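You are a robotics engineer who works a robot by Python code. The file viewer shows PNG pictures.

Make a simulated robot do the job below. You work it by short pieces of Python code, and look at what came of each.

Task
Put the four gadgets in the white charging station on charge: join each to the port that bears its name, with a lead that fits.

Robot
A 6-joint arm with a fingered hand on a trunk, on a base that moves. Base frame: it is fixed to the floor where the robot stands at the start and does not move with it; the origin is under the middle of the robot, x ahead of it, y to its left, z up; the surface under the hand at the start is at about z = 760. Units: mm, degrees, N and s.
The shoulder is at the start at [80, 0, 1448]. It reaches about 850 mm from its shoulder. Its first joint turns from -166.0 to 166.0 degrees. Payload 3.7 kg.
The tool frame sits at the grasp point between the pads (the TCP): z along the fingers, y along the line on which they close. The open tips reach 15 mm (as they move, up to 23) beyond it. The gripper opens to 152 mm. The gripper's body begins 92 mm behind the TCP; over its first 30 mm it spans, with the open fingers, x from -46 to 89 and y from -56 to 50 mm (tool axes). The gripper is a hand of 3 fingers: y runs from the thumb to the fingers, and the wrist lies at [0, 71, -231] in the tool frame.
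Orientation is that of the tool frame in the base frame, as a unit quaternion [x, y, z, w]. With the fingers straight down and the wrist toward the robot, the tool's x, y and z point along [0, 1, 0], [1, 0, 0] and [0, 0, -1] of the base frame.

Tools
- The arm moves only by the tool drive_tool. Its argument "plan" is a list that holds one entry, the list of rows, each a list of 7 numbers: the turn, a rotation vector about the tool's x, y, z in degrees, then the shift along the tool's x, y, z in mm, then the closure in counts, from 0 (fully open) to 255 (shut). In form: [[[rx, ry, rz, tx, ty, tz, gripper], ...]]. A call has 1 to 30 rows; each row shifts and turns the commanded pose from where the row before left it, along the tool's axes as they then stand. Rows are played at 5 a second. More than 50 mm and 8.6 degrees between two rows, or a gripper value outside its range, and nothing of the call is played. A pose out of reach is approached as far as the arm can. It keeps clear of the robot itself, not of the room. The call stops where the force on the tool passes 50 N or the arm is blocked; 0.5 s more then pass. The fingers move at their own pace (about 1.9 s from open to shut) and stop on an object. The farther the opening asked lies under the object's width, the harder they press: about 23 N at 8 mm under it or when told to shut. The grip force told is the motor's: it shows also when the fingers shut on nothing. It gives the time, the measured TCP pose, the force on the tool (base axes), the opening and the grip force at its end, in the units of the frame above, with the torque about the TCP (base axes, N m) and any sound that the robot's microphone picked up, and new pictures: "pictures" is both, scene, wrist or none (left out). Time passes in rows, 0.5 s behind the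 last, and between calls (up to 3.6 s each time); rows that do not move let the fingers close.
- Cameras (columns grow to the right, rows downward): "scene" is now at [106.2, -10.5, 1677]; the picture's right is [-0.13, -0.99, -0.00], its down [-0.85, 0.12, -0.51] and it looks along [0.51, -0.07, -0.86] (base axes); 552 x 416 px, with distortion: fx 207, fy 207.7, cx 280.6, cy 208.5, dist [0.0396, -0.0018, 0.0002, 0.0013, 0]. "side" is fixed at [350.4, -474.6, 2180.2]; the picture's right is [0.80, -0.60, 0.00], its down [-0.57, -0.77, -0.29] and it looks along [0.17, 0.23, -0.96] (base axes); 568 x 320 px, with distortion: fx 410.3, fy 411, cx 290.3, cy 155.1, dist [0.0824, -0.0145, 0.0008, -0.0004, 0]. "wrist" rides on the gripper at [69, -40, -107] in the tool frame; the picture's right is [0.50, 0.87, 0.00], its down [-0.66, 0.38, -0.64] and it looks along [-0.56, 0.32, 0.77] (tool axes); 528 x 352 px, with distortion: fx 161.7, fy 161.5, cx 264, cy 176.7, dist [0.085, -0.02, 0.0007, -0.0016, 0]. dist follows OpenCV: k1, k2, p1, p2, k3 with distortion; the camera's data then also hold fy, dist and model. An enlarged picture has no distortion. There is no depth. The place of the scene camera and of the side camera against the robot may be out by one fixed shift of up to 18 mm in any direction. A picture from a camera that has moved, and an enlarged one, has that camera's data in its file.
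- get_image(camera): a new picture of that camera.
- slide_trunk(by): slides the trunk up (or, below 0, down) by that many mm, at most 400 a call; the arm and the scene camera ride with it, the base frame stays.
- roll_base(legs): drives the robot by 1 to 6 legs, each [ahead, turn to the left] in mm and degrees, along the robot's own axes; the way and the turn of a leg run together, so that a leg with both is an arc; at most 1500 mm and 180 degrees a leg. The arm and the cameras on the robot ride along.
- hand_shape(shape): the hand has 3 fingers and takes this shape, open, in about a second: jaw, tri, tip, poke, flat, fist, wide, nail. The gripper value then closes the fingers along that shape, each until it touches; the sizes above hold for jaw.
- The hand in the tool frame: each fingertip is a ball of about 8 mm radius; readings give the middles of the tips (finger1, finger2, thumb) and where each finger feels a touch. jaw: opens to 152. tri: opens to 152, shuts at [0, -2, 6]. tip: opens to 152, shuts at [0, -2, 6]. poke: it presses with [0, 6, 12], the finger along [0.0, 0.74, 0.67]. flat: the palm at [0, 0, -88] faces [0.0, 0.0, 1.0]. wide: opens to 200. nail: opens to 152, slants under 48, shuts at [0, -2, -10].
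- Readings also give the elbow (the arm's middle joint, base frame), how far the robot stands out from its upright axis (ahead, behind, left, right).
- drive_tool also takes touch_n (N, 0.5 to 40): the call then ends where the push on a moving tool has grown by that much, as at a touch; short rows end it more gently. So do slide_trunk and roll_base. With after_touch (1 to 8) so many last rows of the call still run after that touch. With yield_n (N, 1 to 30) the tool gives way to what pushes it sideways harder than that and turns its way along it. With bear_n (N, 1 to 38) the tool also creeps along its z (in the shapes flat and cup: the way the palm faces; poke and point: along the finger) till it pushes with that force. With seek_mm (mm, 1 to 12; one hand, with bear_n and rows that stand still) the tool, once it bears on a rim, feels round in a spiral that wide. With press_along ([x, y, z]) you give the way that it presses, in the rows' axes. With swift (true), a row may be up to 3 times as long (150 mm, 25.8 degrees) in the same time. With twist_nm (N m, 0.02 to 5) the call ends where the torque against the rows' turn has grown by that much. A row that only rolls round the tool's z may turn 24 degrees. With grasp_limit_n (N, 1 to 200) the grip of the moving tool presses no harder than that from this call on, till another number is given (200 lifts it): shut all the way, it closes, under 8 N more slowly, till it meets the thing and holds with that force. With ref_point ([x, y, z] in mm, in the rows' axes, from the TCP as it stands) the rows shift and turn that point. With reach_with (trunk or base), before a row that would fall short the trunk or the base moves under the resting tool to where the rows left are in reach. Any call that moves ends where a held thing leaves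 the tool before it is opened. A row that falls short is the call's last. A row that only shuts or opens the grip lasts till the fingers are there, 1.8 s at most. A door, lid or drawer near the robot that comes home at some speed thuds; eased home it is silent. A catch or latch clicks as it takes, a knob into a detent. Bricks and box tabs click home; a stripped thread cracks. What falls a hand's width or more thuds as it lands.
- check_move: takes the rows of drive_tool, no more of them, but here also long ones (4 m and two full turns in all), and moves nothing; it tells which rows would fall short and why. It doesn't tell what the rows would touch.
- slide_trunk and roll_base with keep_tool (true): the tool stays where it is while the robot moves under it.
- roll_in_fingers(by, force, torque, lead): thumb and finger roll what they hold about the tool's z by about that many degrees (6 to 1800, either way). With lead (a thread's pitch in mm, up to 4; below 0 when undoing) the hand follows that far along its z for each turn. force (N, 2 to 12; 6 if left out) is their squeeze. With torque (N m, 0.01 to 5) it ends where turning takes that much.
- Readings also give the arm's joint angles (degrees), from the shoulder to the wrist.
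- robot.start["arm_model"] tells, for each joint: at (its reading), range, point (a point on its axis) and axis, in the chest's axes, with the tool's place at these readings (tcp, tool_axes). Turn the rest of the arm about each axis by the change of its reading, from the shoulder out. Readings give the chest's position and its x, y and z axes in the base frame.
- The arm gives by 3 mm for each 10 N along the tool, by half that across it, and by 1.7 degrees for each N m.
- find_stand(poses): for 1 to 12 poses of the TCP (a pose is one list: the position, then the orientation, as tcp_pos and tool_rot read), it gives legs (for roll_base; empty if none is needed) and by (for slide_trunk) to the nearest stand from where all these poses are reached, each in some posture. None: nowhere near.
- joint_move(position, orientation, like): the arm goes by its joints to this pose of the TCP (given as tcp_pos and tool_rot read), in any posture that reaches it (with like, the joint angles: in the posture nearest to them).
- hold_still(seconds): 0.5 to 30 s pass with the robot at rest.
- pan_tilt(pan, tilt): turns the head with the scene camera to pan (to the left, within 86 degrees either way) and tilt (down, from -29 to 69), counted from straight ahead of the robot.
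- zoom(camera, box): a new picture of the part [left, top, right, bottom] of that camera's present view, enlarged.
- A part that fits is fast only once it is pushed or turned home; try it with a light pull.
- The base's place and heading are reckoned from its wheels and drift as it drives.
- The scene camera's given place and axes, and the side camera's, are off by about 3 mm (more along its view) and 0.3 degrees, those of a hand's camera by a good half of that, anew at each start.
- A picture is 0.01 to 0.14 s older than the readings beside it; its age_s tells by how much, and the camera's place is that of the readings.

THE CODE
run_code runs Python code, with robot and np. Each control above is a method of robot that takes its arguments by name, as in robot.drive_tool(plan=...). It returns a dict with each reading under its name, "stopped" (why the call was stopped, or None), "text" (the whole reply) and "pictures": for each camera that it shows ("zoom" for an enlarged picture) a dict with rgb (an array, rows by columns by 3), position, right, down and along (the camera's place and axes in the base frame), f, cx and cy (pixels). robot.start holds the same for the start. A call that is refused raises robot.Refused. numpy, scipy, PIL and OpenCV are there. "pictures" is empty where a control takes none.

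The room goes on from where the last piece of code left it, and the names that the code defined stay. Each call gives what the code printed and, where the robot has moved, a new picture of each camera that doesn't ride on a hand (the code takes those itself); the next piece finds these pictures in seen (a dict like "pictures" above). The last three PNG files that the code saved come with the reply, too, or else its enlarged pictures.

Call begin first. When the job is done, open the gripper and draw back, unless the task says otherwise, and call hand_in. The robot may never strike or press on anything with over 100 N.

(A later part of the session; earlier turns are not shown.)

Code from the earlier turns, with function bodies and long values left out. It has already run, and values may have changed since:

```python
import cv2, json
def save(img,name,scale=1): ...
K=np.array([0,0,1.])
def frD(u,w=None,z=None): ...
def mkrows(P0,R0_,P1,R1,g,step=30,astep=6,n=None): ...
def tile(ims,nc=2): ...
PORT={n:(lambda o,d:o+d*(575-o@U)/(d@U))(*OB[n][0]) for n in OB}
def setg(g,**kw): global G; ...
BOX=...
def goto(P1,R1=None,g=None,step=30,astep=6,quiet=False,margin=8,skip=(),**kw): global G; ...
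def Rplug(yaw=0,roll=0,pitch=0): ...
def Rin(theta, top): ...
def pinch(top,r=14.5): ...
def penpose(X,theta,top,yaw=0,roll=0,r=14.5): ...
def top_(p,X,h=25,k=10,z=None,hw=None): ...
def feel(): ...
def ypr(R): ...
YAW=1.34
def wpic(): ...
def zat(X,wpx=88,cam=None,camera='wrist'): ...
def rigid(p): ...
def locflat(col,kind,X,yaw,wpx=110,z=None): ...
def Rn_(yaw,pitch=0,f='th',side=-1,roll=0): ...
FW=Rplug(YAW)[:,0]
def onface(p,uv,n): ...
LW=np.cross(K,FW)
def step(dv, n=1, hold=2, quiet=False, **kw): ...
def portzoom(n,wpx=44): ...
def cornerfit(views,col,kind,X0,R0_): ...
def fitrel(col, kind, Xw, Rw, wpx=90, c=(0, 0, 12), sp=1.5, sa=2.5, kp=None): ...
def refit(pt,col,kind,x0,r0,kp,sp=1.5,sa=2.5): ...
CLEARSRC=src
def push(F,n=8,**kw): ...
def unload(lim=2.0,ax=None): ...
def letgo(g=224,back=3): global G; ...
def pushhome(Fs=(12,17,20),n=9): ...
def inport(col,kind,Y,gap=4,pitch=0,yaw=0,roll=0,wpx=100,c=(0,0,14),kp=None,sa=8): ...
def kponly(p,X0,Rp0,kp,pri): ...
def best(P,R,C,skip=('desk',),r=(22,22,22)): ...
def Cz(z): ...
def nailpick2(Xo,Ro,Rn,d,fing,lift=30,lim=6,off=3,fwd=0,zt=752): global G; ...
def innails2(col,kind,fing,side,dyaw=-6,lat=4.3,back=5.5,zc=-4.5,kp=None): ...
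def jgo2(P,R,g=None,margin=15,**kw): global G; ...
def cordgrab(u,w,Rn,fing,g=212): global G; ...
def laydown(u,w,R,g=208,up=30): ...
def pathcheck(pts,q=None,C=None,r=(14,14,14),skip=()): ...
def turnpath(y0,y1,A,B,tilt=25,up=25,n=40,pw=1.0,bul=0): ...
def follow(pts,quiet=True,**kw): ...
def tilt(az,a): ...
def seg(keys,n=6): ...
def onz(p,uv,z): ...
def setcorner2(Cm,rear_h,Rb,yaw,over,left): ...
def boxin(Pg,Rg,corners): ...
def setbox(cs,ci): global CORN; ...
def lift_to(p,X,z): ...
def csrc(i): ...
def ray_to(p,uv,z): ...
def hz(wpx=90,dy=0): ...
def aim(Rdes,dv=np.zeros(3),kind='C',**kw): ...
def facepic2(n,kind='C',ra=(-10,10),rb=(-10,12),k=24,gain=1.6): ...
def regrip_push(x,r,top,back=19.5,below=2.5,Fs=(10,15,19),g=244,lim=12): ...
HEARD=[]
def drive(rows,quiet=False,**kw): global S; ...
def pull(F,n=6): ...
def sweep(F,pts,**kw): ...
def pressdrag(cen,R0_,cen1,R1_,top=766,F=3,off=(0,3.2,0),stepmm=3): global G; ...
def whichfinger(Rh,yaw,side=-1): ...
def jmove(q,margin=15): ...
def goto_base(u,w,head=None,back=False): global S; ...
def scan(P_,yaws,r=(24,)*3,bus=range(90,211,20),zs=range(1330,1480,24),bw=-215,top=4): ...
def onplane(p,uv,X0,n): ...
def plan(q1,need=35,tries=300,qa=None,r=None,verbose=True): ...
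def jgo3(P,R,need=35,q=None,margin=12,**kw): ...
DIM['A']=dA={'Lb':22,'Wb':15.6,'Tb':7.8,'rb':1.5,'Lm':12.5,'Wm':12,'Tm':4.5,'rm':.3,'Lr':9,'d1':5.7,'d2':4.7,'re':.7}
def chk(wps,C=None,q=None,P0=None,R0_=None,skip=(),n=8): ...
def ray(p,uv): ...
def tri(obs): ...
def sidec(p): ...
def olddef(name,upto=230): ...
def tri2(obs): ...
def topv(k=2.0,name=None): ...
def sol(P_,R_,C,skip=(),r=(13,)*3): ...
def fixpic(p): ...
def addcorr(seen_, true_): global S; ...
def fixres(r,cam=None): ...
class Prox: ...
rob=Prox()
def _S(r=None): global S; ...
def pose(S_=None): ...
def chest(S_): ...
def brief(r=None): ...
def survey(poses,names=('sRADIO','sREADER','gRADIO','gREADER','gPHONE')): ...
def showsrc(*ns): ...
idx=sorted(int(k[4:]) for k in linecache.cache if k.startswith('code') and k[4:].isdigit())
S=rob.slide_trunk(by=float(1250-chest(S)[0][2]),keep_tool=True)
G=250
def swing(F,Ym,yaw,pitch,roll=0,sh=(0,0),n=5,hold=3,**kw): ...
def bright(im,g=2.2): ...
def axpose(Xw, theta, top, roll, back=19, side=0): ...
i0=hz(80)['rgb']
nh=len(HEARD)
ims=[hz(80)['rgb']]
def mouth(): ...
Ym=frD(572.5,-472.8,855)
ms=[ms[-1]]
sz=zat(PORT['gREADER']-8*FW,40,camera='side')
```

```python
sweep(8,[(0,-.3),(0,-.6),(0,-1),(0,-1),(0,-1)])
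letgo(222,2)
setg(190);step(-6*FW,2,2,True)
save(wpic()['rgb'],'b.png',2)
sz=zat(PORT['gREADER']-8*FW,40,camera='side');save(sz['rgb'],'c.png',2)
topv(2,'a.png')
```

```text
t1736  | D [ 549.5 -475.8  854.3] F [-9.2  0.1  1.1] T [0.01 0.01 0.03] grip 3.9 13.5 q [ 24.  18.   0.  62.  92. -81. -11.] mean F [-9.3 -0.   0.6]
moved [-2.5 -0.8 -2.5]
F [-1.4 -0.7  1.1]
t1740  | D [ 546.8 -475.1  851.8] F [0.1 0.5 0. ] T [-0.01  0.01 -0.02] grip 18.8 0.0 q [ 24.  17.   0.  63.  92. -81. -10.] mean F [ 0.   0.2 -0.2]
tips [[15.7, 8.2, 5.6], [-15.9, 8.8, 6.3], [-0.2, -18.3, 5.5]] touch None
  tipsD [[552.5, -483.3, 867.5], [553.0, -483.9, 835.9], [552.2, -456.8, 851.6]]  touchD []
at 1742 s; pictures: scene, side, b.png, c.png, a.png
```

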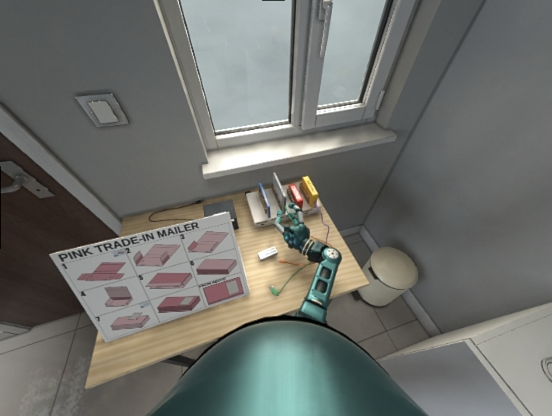

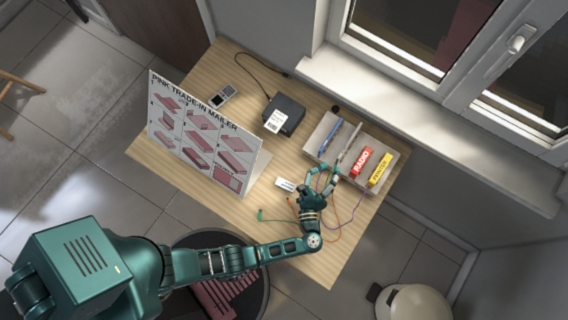

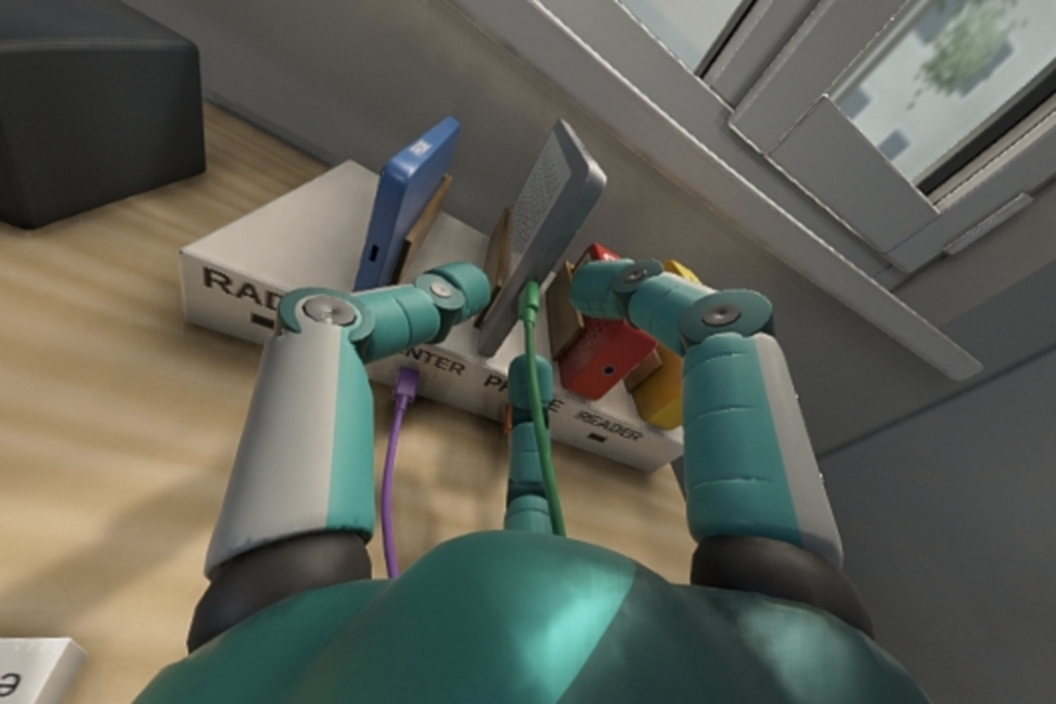

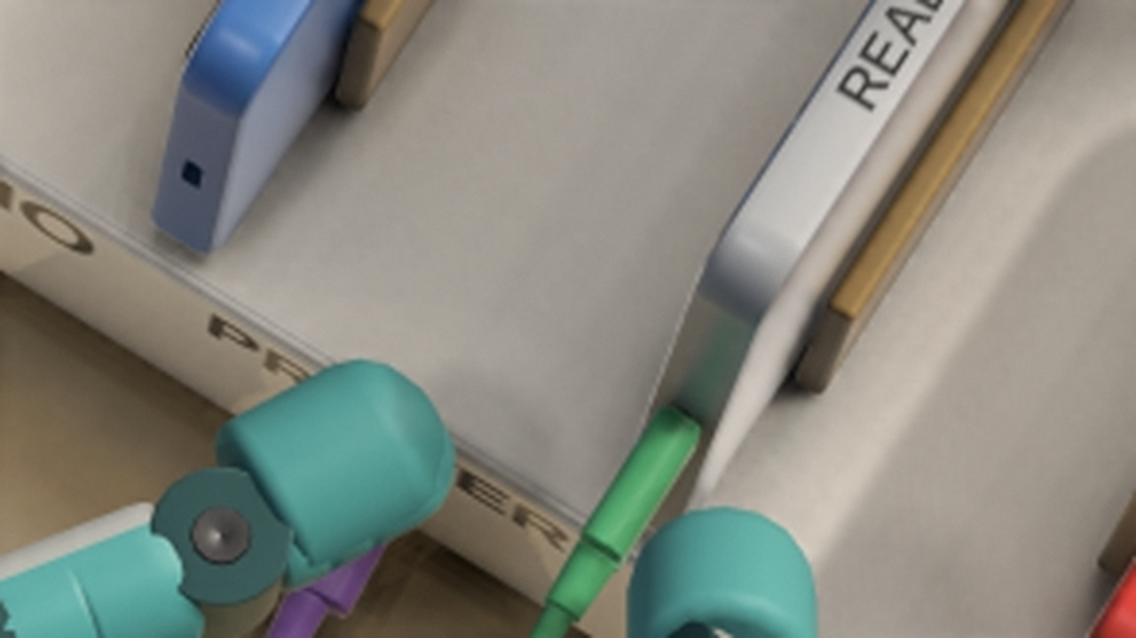

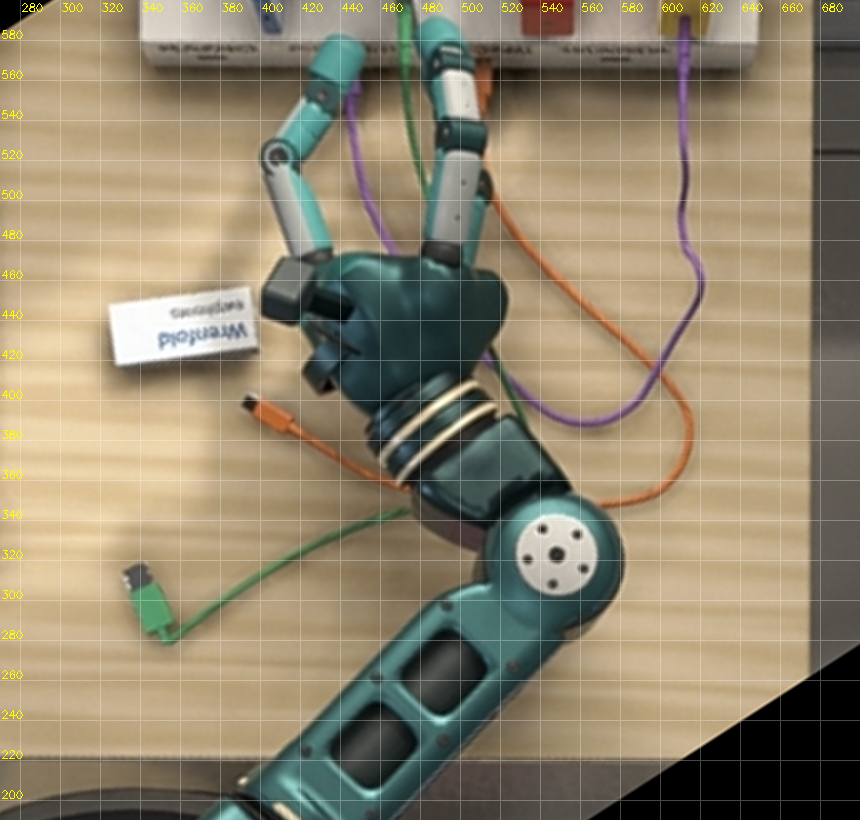

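```python
BOX['g1']=([545,-478,849],[574,-468,861])
P,R=pose()
R1=Rplug(YAW,-90)@Rin(62,'th')
wps=[(P-16*FW+8*LW,Rplug(YAW,-90)@Rin(76,'th')),(P-30*FW+42*LW+4*K,R1),(P-50*FW+65*LW+25*K,R1)]
chk(wps,skip=('g1',))
for P1,R1_ in wps: goto(P1,R1_,step=6,astep=4,skip=('g1',),touch_n=2.5,quiet=True)
save(wpic()['rgb'],'b.png',2);topv(2,'a.png')
```

```text
[ 526. -467.  854.] [ 20   5   0  80  93 -64  -6] m 35 jump 3 (15.0, 'reader', 'f1')
[ 511. -433.  858.] [  6  -5   0  92  95 -36  -6] m 54 jump 4 (26.0, 'phone', 'th')
[ 490. -411.  879.] [  2 -10   0 101  88 -33   2] m 46 jump 1 (14.3, 'sign', 'cam')
at 1747 s; pictures: scene, side, b.png, a.png
```

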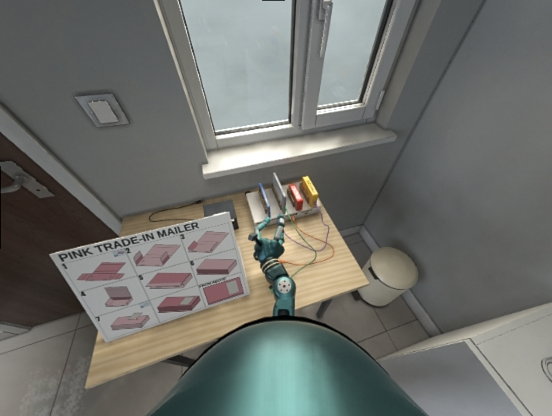

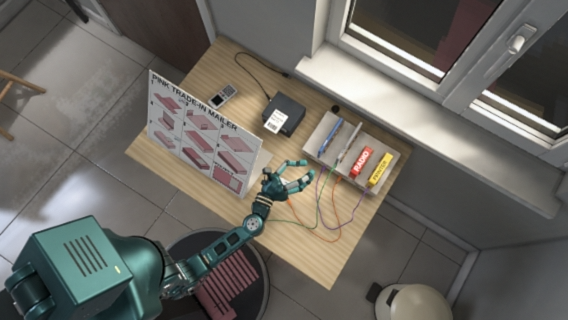

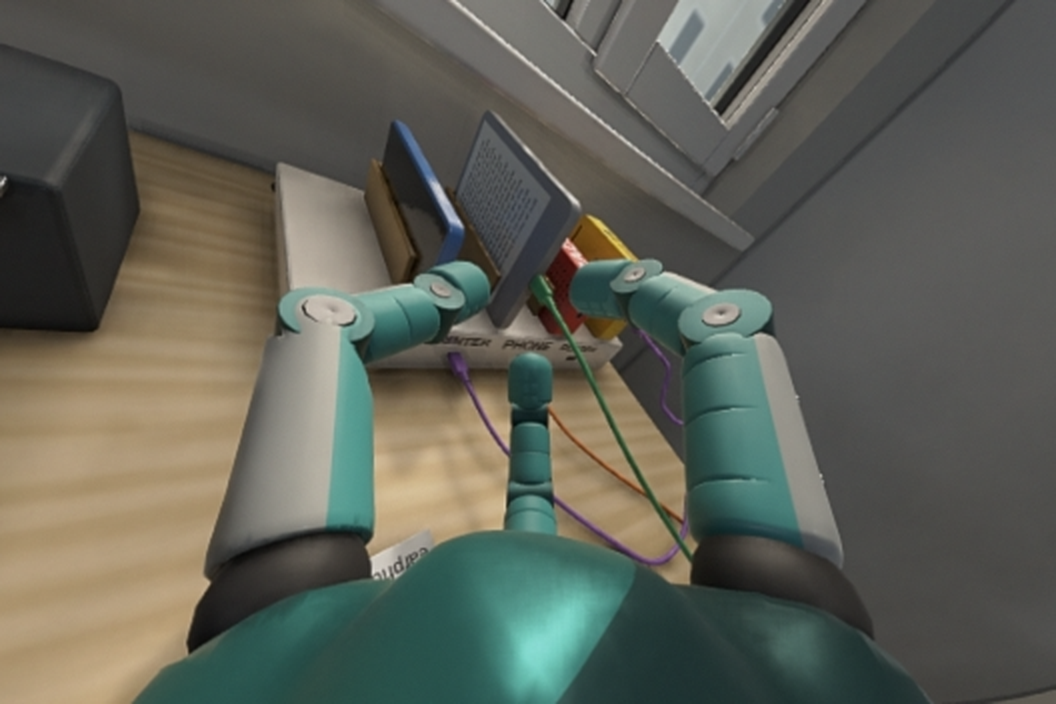

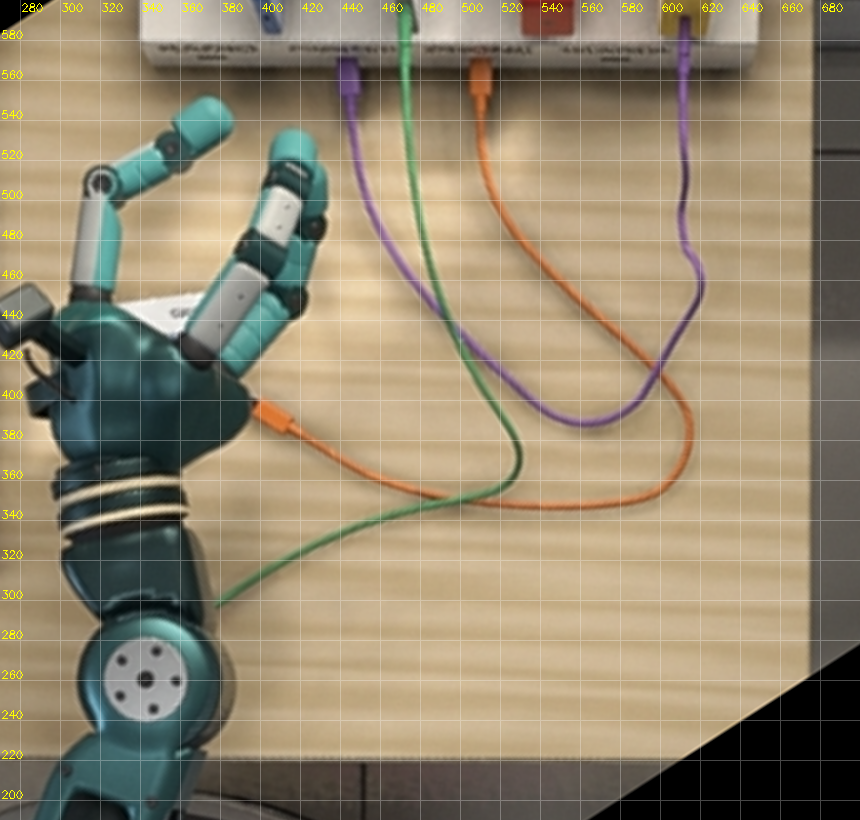

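```python
print(dA)
XA=frD(294,-346,768)
for z in (1200,1250,1300,1370,1450):
    C=Cz(z)
    print(z,[sol(*penpose(XA,th,'th',25,r=17.5),C,(),(17.5,)*3) for th in (45,50,55)])
Ya=PORT['sREADER']
for z in (1200,1250,1300,1370):
    C=Cz(z)
    print(z,[sol(*penpose(Ya-16*FW+3*K,th,'th',YAW,r=17.5),C,('desk',),(17.5,17.5,12)) for th in (45,50,55,60)])
print(CLEARSRC)
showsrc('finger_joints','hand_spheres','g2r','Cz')
```

```text
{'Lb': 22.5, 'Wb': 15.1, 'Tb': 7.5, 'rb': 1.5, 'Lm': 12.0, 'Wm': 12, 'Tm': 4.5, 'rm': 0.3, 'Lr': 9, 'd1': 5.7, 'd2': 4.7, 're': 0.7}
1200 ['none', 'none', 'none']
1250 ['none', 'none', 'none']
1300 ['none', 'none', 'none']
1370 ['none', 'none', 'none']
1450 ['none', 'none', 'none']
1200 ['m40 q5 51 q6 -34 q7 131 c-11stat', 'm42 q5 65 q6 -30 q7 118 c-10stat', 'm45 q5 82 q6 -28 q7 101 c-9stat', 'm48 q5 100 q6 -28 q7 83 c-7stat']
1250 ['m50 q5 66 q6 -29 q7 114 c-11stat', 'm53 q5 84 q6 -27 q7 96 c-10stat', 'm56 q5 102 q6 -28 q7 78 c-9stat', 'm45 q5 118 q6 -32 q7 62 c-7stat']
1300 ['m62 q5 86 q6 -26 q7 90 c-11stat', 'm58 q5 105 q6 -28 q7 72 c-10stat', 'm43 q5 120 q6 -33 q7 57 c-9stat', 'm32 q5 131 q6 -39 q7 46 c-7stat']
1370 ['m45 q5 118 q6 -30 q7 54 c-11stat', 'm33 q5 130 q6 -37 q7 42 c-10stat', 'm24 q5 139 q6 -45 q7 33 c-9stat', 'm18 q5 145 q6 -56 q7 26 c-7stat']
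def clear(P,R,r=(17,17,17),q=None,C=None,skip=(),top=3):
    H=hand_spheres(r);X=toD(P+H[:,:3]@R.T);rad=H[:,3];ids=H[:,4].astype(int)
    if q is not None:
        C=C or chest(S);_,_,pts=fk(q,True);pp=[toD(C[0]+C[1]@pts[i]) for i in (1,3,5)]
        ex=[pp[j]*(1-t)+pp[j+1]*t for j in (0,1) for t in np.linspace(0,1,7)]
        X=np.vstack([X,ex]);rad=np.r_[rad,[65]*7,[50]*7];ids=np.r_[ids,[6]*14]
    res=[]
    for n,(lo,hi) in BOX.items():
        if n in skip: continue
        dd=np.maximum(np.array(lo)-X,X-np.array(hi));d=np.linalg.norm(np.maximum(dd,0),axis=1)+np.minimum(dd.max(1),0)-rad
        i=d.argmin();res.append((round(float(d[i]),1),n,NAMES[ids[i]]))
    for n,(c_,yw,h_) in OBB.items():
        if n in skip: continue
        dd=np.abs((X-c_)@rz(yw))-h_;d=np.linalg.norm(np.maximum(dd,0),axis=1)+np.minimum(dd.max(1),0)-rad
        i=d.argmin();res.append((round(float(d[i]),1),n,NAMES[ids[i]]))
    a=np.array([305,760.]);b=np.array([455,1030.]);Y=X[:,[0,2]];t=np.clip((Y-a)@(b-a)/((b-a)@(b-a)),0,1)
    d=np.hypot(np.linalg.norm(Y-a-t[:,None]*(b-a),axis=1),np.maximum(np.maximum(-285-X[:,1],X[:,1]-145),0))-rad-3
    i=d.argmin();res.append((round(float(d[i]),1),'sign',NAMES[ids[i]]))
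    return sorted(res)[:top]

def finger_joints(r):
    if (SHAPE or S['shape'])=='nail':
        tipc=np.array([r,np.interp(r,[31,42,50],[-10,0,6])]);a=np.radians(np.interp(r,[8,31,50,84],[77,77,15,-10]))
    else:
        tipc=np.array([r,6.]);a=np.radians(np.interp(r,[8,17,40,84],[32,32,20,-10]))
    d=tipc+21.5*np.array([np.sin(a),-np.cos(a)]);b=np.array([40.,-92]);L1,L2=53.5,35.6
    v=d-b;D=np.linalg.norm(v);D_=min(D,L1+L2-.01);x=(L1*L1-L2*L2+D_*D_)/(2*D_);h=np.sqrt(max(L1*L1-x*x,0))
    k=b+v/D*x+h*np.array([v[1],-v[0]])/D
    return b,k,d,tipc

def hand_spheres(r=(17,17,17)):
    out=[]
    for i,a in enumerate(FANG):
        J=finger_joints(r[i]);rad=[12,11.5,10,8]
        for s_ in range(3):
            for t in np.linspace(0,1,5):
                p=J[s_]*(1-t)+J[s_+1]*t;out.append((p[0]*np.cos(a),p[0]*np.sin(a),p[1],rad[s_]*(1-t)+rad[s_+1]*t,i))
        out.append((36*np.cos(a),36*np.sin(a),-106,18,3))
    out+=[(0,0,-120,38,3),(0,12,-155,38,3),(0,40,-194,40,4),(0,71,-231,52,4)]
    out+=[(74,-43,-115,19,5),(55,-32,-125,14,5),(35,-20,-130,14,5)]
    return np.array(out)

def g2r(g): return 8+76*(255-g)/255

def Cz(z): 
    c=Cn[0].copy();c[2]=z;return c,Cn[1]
at 1747 s; pictures: none, as the robot has not moved
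```

```python
SHAPE='nail'
XA=frD(293,-347,758)
for z in (1330,1370,1420,1470):
    C=Cz(z)
    print(z,[(y,sol(XA,Rn_(y),C,('desk',),(27,)*3)) for y in (19,31,79,85,139,151)])
    print('   corner',[(y,sol(frD(432,-396,778),Rn_(y),C,('desk','ear'),(27,)*3)) for y in (42,54,102)])
SHAPE=None
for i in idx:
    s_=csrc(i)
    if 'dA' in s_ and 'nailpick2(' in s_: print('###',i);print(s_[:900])
```

```text
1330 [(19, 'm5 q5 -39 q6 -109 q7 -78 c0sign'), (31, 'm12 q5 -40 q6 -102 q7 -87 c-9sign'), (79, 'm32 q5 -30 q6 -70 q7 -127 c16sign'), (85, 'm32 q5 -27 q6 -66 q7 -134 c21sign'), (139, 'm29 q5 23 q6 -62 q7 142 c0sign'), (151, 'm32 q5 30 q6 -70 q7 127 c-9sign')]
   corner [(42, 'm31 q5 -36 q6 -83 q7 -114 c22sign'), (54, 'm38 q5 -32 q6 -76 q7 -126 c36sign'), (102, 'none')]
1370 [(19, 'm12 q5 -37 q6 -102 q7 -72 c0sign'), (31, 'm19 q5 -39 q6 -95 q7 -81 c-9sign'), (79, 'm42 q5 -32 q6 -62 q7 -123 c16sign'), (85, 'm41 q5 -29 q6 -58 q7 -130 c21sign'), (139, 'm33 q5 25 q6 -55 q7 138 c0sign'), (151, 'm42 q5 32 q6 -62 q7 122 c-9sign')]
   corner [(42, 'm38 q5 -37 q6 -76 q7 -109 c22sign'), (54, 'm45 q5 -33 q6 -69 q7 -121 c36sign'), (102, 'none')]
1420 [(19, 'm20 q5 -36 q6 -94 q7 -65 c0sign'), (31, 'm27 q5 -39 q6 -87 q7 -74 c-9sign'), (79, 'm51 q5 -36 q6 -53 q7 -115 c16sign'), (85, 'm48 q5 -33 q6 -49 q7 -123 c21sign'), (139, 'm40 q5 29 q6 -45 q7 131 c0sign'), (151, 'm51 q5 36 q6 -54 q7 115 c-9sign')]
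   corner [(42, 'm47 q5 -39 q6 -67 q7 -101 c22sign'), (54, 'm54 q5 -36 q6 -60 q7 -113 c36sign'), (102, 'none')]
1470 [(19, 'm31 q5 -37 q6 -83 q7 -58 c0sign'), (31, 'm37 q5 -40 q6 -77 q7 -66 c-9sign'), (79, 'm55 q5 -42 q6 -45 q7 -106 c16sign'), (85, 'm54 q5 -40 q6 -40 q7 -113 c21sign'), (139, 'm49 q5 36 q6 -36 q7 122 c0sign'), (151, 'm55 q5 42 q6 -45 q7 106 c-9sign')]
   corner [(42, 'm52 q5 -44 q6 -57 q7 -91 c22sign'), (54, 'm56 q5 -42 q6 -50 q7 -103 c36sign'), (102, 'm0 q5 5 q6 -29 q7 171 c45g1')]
at 1747 s; pictures: none, as the robot has not moved
```

```python
def Cz(z):
    c,Rc_=chest(S);c=c.copy();c[2]=z;return c,Rc_
SHAPE='nail'
XA=frD(293,-347,758)
for z in (1300,1370,1440):
    C=Cz(z)
    print(z,[(y,sol(XA,Rn_(y),C,('desk',),(27,)*3)) for y in (19,31,60,79,85,91,139)])
    print('   corner',[(y,sol(frD(432,-396,778),Rn_(y),C,('desk','ear'),(27,)*3)) for y in (42,54,70,96,102)])
SHAPE=None
XA=frD(294,-346,768)
for z in (1200,1250,1300,1370,1450):
    C=Cz(z)
    print(z,[sol(*penpose(XA,th,top,25,r=17.5),C,(),(17.5,)*3) for th in (50,55) for top in ('th','f1')])
for z in (1200,1250,1300,1370):
    C=Cz(z)
    print(z,[sol(*penpose(Ya-19*FW-3*K,th,top,YAW,r=16.5),C,('desk',),(16.5,16.5,12) if top=='th' else (12,16.5,16.5)) for th in (58,68) for top in ('th','f1')])
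```

```text
1300 [(19, 'm23 q5 -38 q6 -91 q7 -111 c0sign'), (31, 'm31 q5 -34 q6 -83 q7 -121 c-9sign'), (60, 'm18 q5 -16 q6 -66 q7 -153 c4sign'), (79, 'none'), (85, 'm1 q5 6 q6 -63 q7 170 c21sign'), (91, 'm10 q5 11 q6 -65 q7 161 c26sign'), (139, 'm23 q5 38 q6 -91 q7 110 c0sign')]
   corner [(42, 'm31 q5 -25 q6 -74 q7 -140 c22sign'), (54, 'm18 q5 -17 q6 -69 q7 -153 c36sign'), (70, 'none'), (96, 'm17 q5 16 q6 -69 q7 154 c51g1'), (102, 'm23 q5 20 q6 -71 q7 148 c45g1')]
1370 [(19, 'm35 q5 -38 q6 -79 q7 -101 c0sign'), (31, 'm44 q5 -36 q6 -70 q7 -112 c-9sign'), (60, 'm23 q5 -19 q6 -52 q7 -148 c4sign'), (79, 'none'), (85, 'm3 q5 7 q6 -48 q7 168 c21sign'), (91, 'm14 q5 14 q6 -50 q7 157 c26sign'), (139, 'm35 q5 39 q6 -79 q7 100 c0sign')]
   corner [(42, 'm39 q5 -28 q6 -60 q7 -132 c22sign'), (54, 'm23 q5 -19 q6 -55 q7 -148 c36sign'), (70, 'm0 q5 -5 q6 -51 q7 -171 c47p1'), (96, 'm22 q5 18 q6 -55 q7 149 c51g1'), (102, 'm30 q5 23 q6 -57 q7 141 c45g1')]
1440 [(19, 'm47 q5 -42 q6 -67 q7 -91 c0sign'), (31, 'm56 q5 -41 q6 -58 q7 -101 c-9sign'), (60, 'm31 q5 -25 q6 -38 q7 -140 c4sign'), (79, 'none'), (85, 'm7 q5 10 q6 -33 q7 164 c21sign'), (91, 'm20 q5 18 q6 -35 q7 151 c26sign'), (139, 'm47 q5 42 q6 -67 q7 90 c0sign')]
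   corner [(42, 'm50 q5 -35 q6 -45 q7 -121 c22sign'), (54, 'm32 q5 -26 q6 -39 q7 -139 c36sign'), (70, 'm3 q5 -7 q6 -34 q7 -168 c47p1'), (96, 'm30 q5 24 q6 -39 q7 141 c51g1'), (102, 'm40 q5 30 q6 -41 q7 131 c45g1')]
1200 ['m24 q5 90 q6 -90 q7 97 c0desk', 'none', 'm21 q5 95 q6 -93 q7 93 c0desk', 'none']
1250 ['m24 q5 89 q6 -90 q7 86 c0desk', 'none', 'm20 q5 94 q6 -94 q7 83 c0desk', 'none']
1300 ['m24 q5 89 q6 -90 q7 76 c0desk', 'none', 'm19 q5 93 q6 -95 q7 72 c0desk', 'none']
1370 ['m24 q5 89 q6 -90 q7 60 c0desk', 'm6 q5 33 q6 -108 q7 -26 c0desk', 'm18 q5 91 q6 -96 q7 56 c0desk', 'm7 q5 35 q6 -107 q7 -32 c0desk']
1450 ['m24 q5 89 q6 -90 q7 33 c0desk', 'm23 q5 31 q6 -91 q7 -36 c0desk', 'none', 'm24 q5 33 q6 -90 q7 -44 c0desk']
1200 ['m61 q5 102 q6 -46 q7 80 c-5stat', 'm16 q5 47 q6 -98 q7 2 c-5stat', 'm42 q5 121 q6 -54 q7 61 c-1stat', 'm21 q5 54 q6 -93 q7 -7 c-1stat']
1250 ['m50 q5 113 q6 -50 q7 64 c-5stat', 'm24 q5 46 q6 -90 q7 -6 c-5stat', 'm32 q5 129 q6 -65 q7 45 c-1stat', 'm29 q5 54 q6 -85 q7 -18 c-1stat']
1300 ['none', 'none', 'none', 'none']
1370 ['none', 'none', 'none', 'none']
at 1747 s; pictures: none, as the robot has not moved
```

```python
setg(200)
P,R=pose()
w1=(frD(470,-440,915),Rplug(10,-45)@Rin(55,'th'))
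w2=penpose(frD(380,-400,880),50,'th',20,r=22)
w3=penpose(frD(288,-349,800),50,'th',25,r=22)
chk([w1,w2,w3])
rows=mkrows(P,R,*w1,G,150,25)+mkrows(*w1,*w2,G,150,25)+mkrows(*w2,*w3,G,150,25)
print(rob.check_move(plan=[rows])['text'][:600])
```

```text
[ 470. -440.  915.] [ 17  -8   0 118  76 -49  69] m 29 jump 10 (26.8, 'sign', 'cam')
[ 382. -399.  892.] [ 35  -9   0 124  82 -73 116] m 23 jump 7 (82.3, 'sign', 'f2')
[ 290. -348.  812.] [ 51 -23   0 117  90 -93  94] m 22 jump 3 (31.0, 'desk', 'f1')
every row is in reach
fingertips at the last pose, as now bent (base frame): [[418.0, -236.0, 800.0], [387.0, -207.0, 800.0], [420.0, -204.0, 828.0]]
at 1748 s; pictures: scene, side
```

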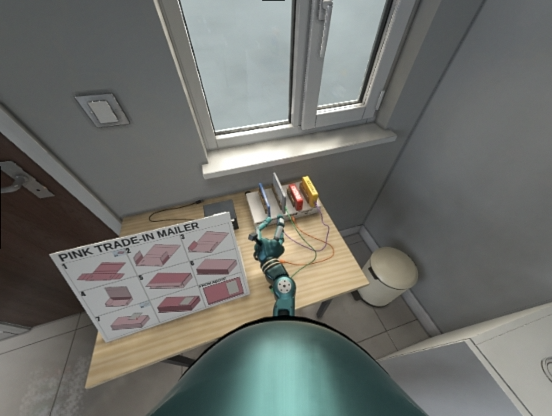

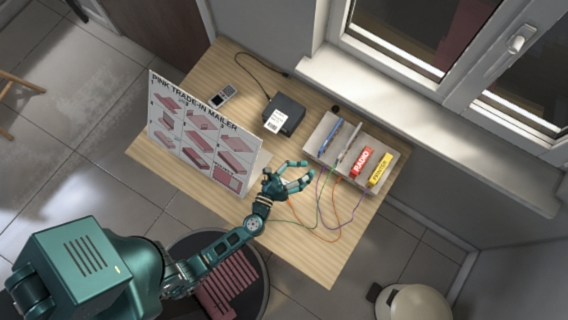

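```python
step(22*K-5*LW,2,0,True)
for w_ in (w1,w2,w3): goto(*w_,step=22,astep=6,quiet=True,touch_n=None) if False else goto(*w_,step=22,astep=6,quiet=True)
brief()
pz=rigid(zat(frD(295,-345,764),110))
save(top_(pz,frD(290,-350,766),32,12),'c.png')
Xo,Ro,im=locflat('green','A',frD(305,-341,763.8),25)
save(im,'a.png');save(wpic()['rgb'],'b.png',2)
```

```text
t1755  | D [ 290.4 -348.7  813.2] F [ 0.8  0.2 -0.7] T [-0.04 -0.01  0.02] grip 32.7 0.0 q [ 51. -23.   0. 117.  90. -93.  94.] 
fit D [ 306.4 -342.9  763.7] ypr [25.4  0.   0. ] n [111] cost 5.9 sd [0.22 0.34 0.3  0.5  0.7  0.89] {} off mm [[-0.0, -0.0]]
at 1755 s; pictures: scene, side, c.png, a.png, b.png
```

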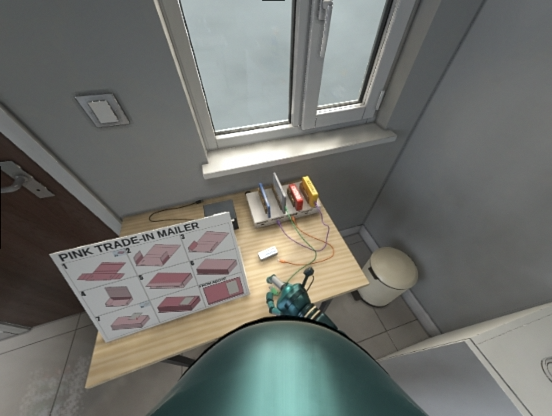

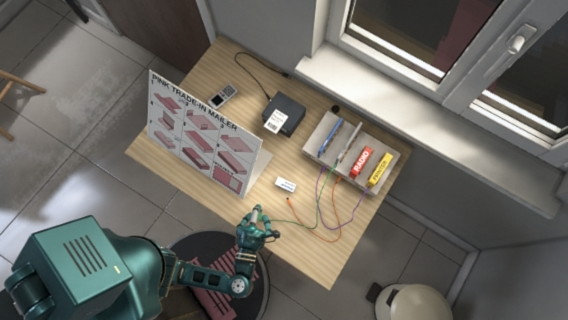

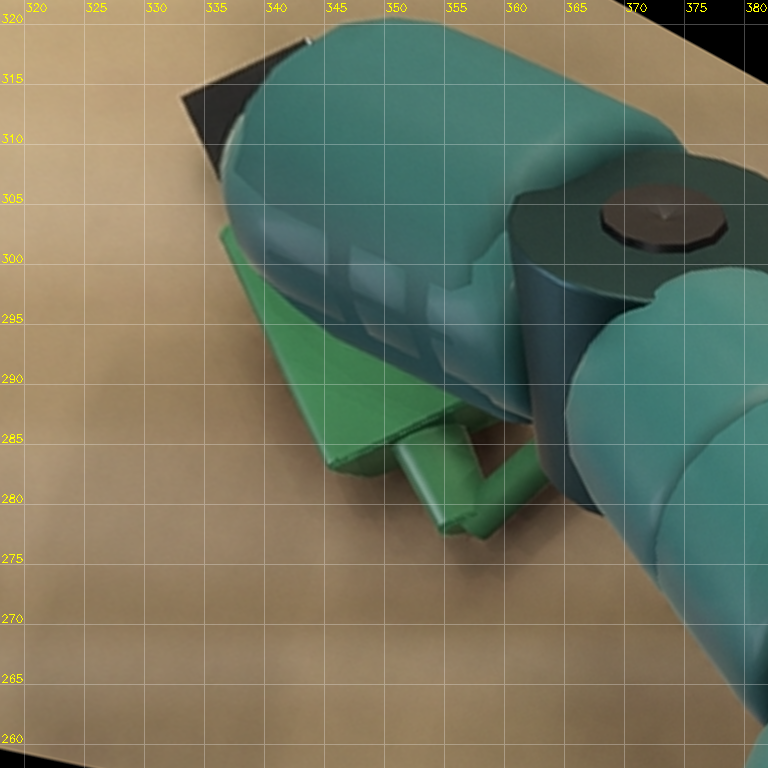

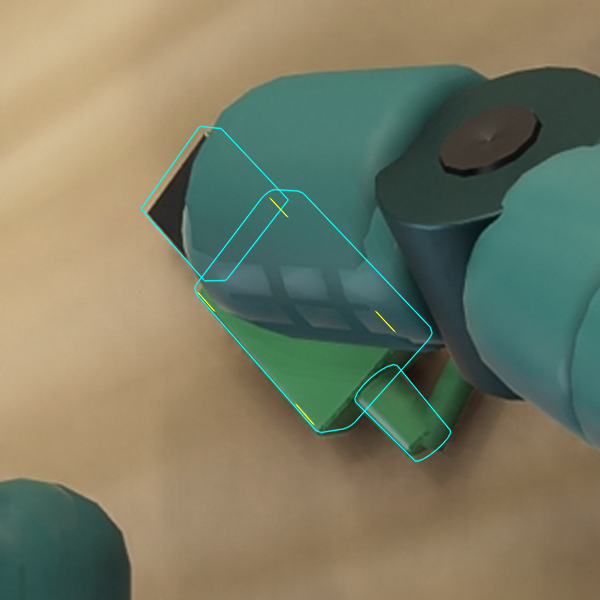

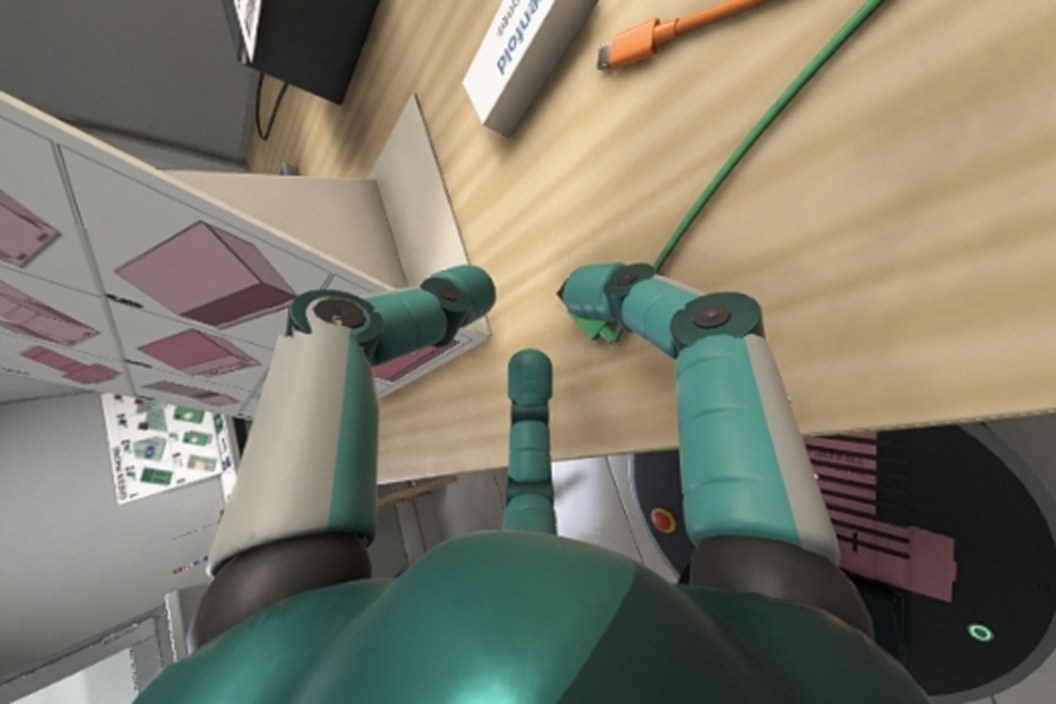

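```python
Xpin=Xo-17*Ro[:,0];Xpin[2]=768
setg(208)
Pg,Rg=penpose(Xpin,52,'th',25.4,r=22)
goto(Pg+12*K,Rg,step=6,margin=0,skip=('desk',),touch_n=2.5,quiet=True)
x,r,pt,im=fitrel('green','A',Xo,Ro,c=(0,10,18),wpx=110,sp=1.5,sa=1.5);print('pinch in plug frame',r.T@(pinch('th',22)-x),'ypr',ypr(pose()[1]@r));save(im,'a.png');feel()
```

```text
pinch in plug frame [-17.71  -0.93  14.93] ypr [25.08 -0.16 -0.11]
tips [[19.0, 10.2, 6.7], [-19.1, 10.7, 5.9], [-0.2, -22.1, 5.6]] touch None
  tipsD [[300.1, -368.0, 778.2], [282.7, -334.1, 778.4], [309.0, -342.5, 804.3]]  touchD []
at 1757 s; pictures: scene, side, a.png
```

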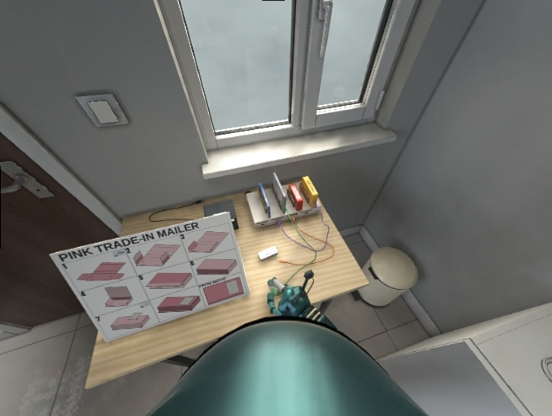

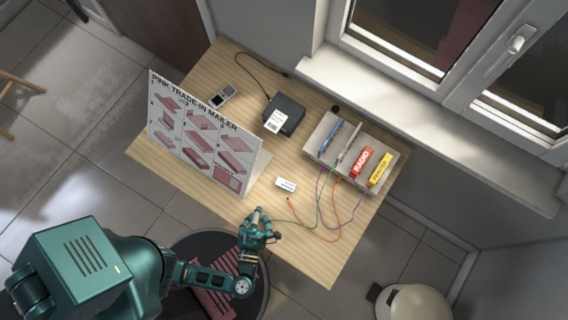

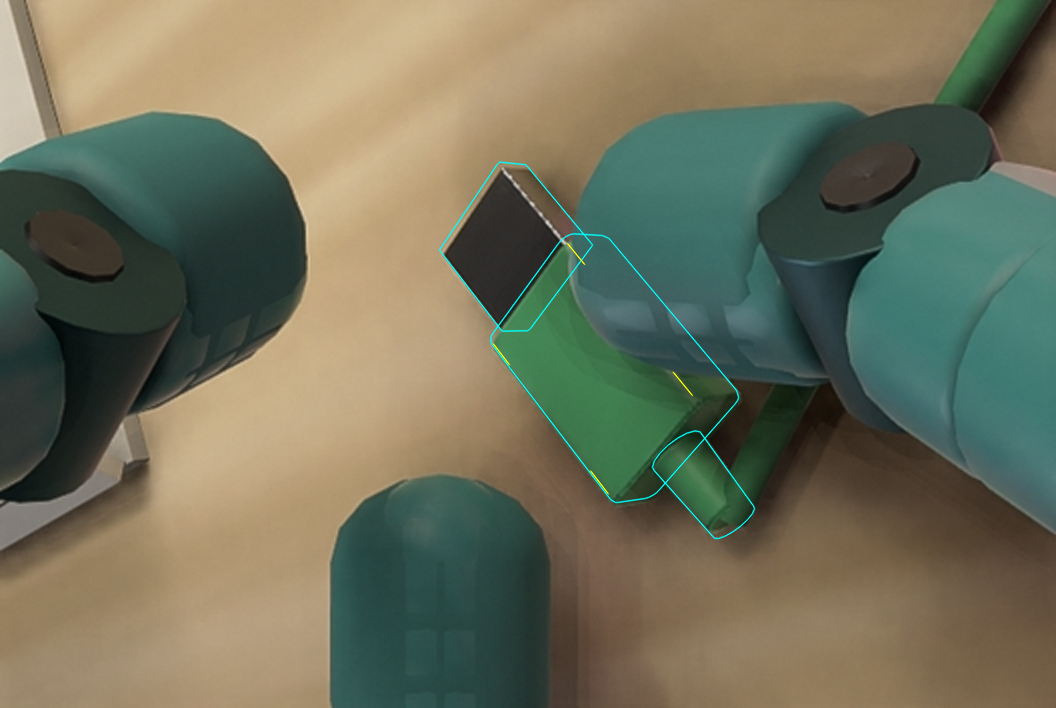

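```python
Rp=Rplug(25.3)
step(Rp@np.array([0,.9,-4]),2,1,True,touch_n=2.5)
step(-12*K,16,0,touch_n=2.0);feel()
i0=hz(100)['rgb']
setg(217);drive([[0,0,0,0,0,0,G]]*2,True)
step(-4*K,8,0,touch_n=2.5);feel()
i1=hz(100)['rgb']
save(tile([i0,i1]),'a.png',1.4)
```

```text
t1760 STOP: stopped in row 10: the force on the tool changed by as much as was ask | D [ 291.4 -352.1  781.7] F [0.7 0.2 2.1] T [-0.02  0.03 -0.02] grip 28.5 0.1 q [ 52. -21.   0. 108.  92. -94.  86.] 
tips [[19.0, 10.2, 6.7], [-19.1, 10.7, 5.9], [-0.2, -22.1, 5.6]] touch None
  tipsD [[298.7, -369.6, 769.5], [281.3, -335.7, 769.7], [307.5, -344.1, 795.6]]  touchD []
t1764 STOP: stopped in row 6: the force on the tool changed by as much as was aske | D [ 291.2 -349.4  780. ] F [ 0.2 -0.7  1.7] T [-0.05 -0.01  0.03] grip 23.1 0.0 q [ 52. -22.   0. 108.  92. -94.  86.] 
tips [[17.6, 9.6, 5.8], [-17.0, 10.5, 6.8], [-0.5, -18.3, 5.7]] touch None
  tipsD [[297.6, -365.8, 768.8], [282.8, -334.5, 767.6], [305.3, -342.1, 790.9]]  touchD []
at 1764 s; pictures: scene, side, a.png
```

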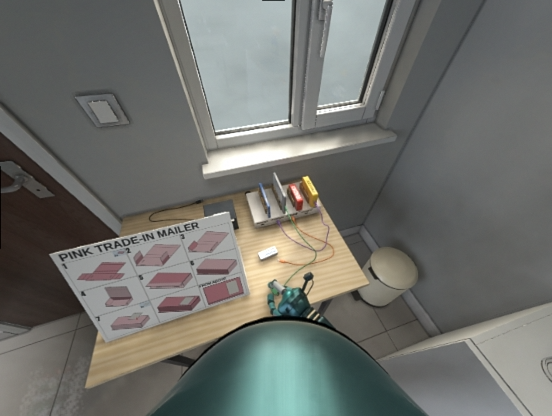

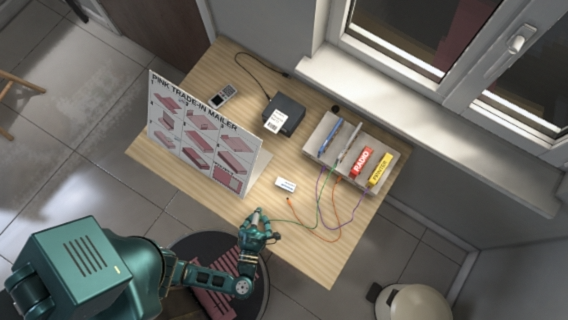

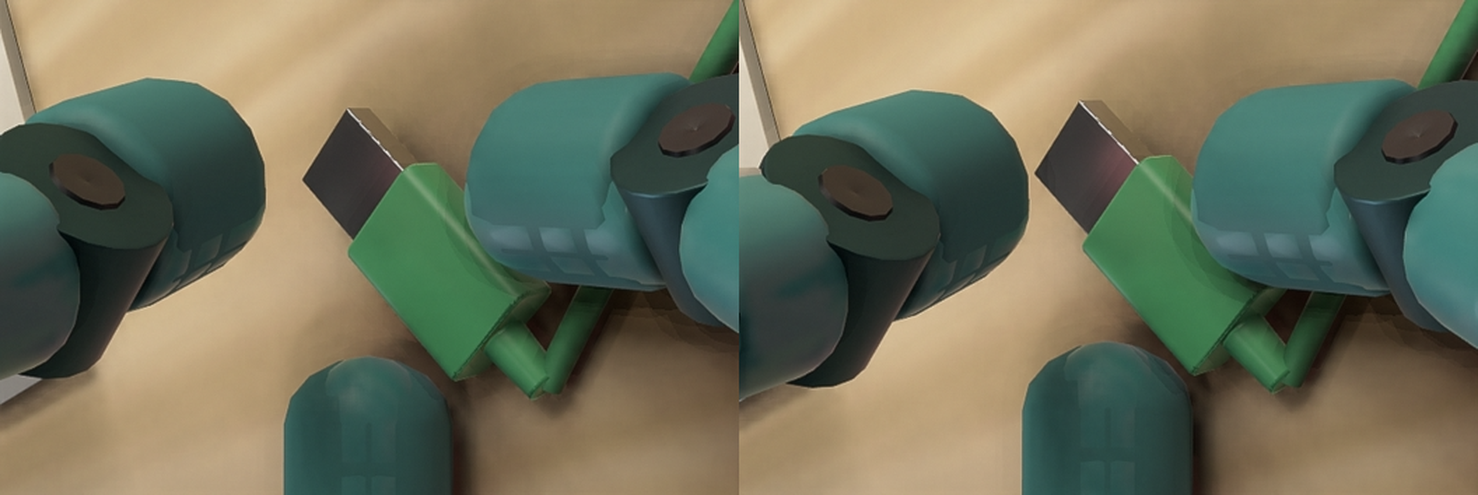

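```python
P,R=pose();t=R.T@(-.4*K)
G=240
drive([[0,0,0,*map(float,t),G]]*3+[[0,0,0,0,0,0,G]]*5,grasp_limit_n=9);feel()
i0=hz(100)['rgb']
step(12*K,6,2);feel()
pz=hz(100);i1=pz['rgb']
save(tile([i0,i1]),'a.png',1.4)
```

```text
t1766  | D [ 291.2 -349.1  779.7] F [ 0.9 -0.4  2.1] T [-0.01  0.03 -0.03] grip 9.1 0.2 q [ 52. -22.   0. 108.  92. -94.  86.] mean F [ 0.7 -0.9  2.8]
tips [[12.3, 7.5, 7.2], [-11.6, 7.4, 6.9], [-0.4, -13.1, 6.6]] touch [[7.2, 9.9, 8.9], [-7.1, 9.9, 8.9], None]
  tipsD [[297.4, -359.8, 769.3], [286.9, -338.3, 769.6], [303.0, -343.0, 785.9]]  touchD [[295.1, -355.2, 766.4], [288.9, -342.3, 766.4], None]
t1768  | D [ 291.7 -350.   790.5] F [0.5 0.9 0.5] T [ 0.01 -0.    0.03] grip 8.9 0.0 q [ 51. -22.   0. 110.  92. -94.  89.] mean F [0.4 0.3 0. ]
tips [[12.3, 7.5, 7.2], [-10.3, 5.8, 4.8], [-0.4, -13.1, 6.6]] touch [[8.6, 11.2, 15.8], [-5.6, 9.7, 14.1], None]
  tipsD [[298.0, -360.6, 780.1], [287.4, -340.6, 783.0], [303.5, -343.9, 796.7]]  touchD [[300.4, -355.3, 771.9], [293.9, -342.7, 774.2], None]
at 1769 s; pictures: scene, side, a.png
```

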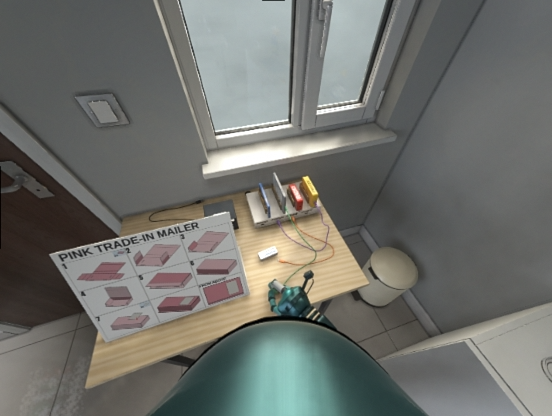

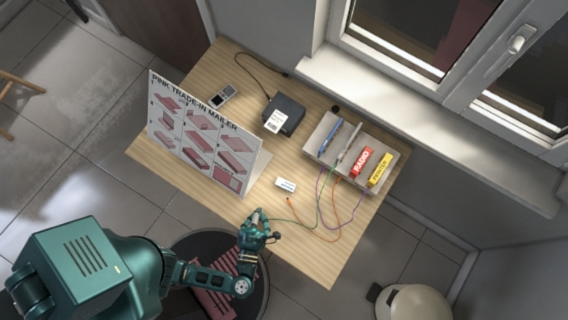

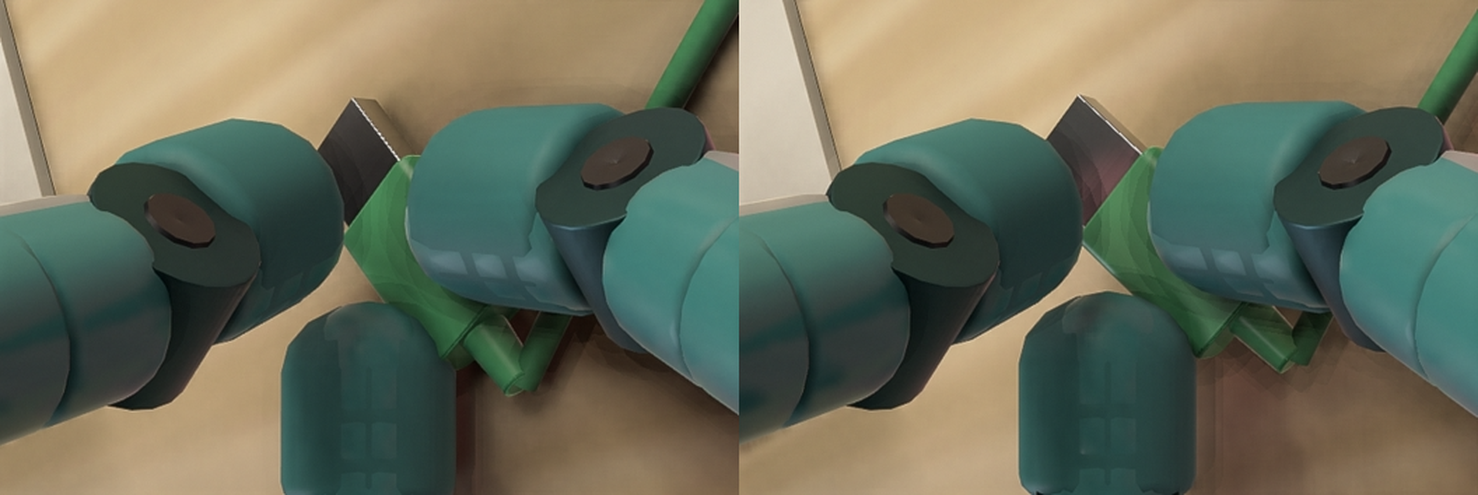

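```python
step(-8*K,4,0,True);step(-6*K,10,0,touch_n=2.0)
setg(224,grasp_limit_n=200);drive([[0,0,0,0,0,0,G]]*2,True)
step(-4*K,8,0,touch_n=2.5);feel()
x,r,pt,im=fitrel('green','A',Xo,Ro,c=(0,5,14),wpx=100,sp=1.5,sa=2.5);print('pinch in plug frame',r.T@(pinch('th',17)-x),'ypr',ypr(pose()[1]@r));save(im,'a.png')
```

```text
t1772 STOP: stopped in row 6: the force on the tool changed by as much as was aske | D [ 291.1 -350.6  782.2] F [0.4 0.1 1.8] T [-0.01  0.03  0.03] grip 8.5 0.0 q [ 51. -22.   0. 108.  92. -94.  87.] 
t1775 STOP: stopped in row 8: the force on the tool changed by as much as was aske | D [ 292.3 -350.5  779.6] F [-0.  -0.1  1.5] T [-0.02 -0.02  0.  ] grip 18.1 0.0 q [ 52. -21.   0. 107.  92. -94.  86.] 
tips [[14.6, 8.7, 6.3], [-14.5, 9.0, 5.7], [0.9, -17.8, 6.0]] touch [[8.7, 10.6, 7.6], None, None]
  tipsD [[298.2, -363.9, 768.8], [285.0, -337.9, 769.0], [306.9, -344.5, 789.9]]  touchD [[295.5, -358.6, 766.6], None, None]
pinch in plug frame [-17.94  -1.     5.85] ypr [28.83  0.11 -0.44]
at 1775 s; pictures: scene, side, a.png
```

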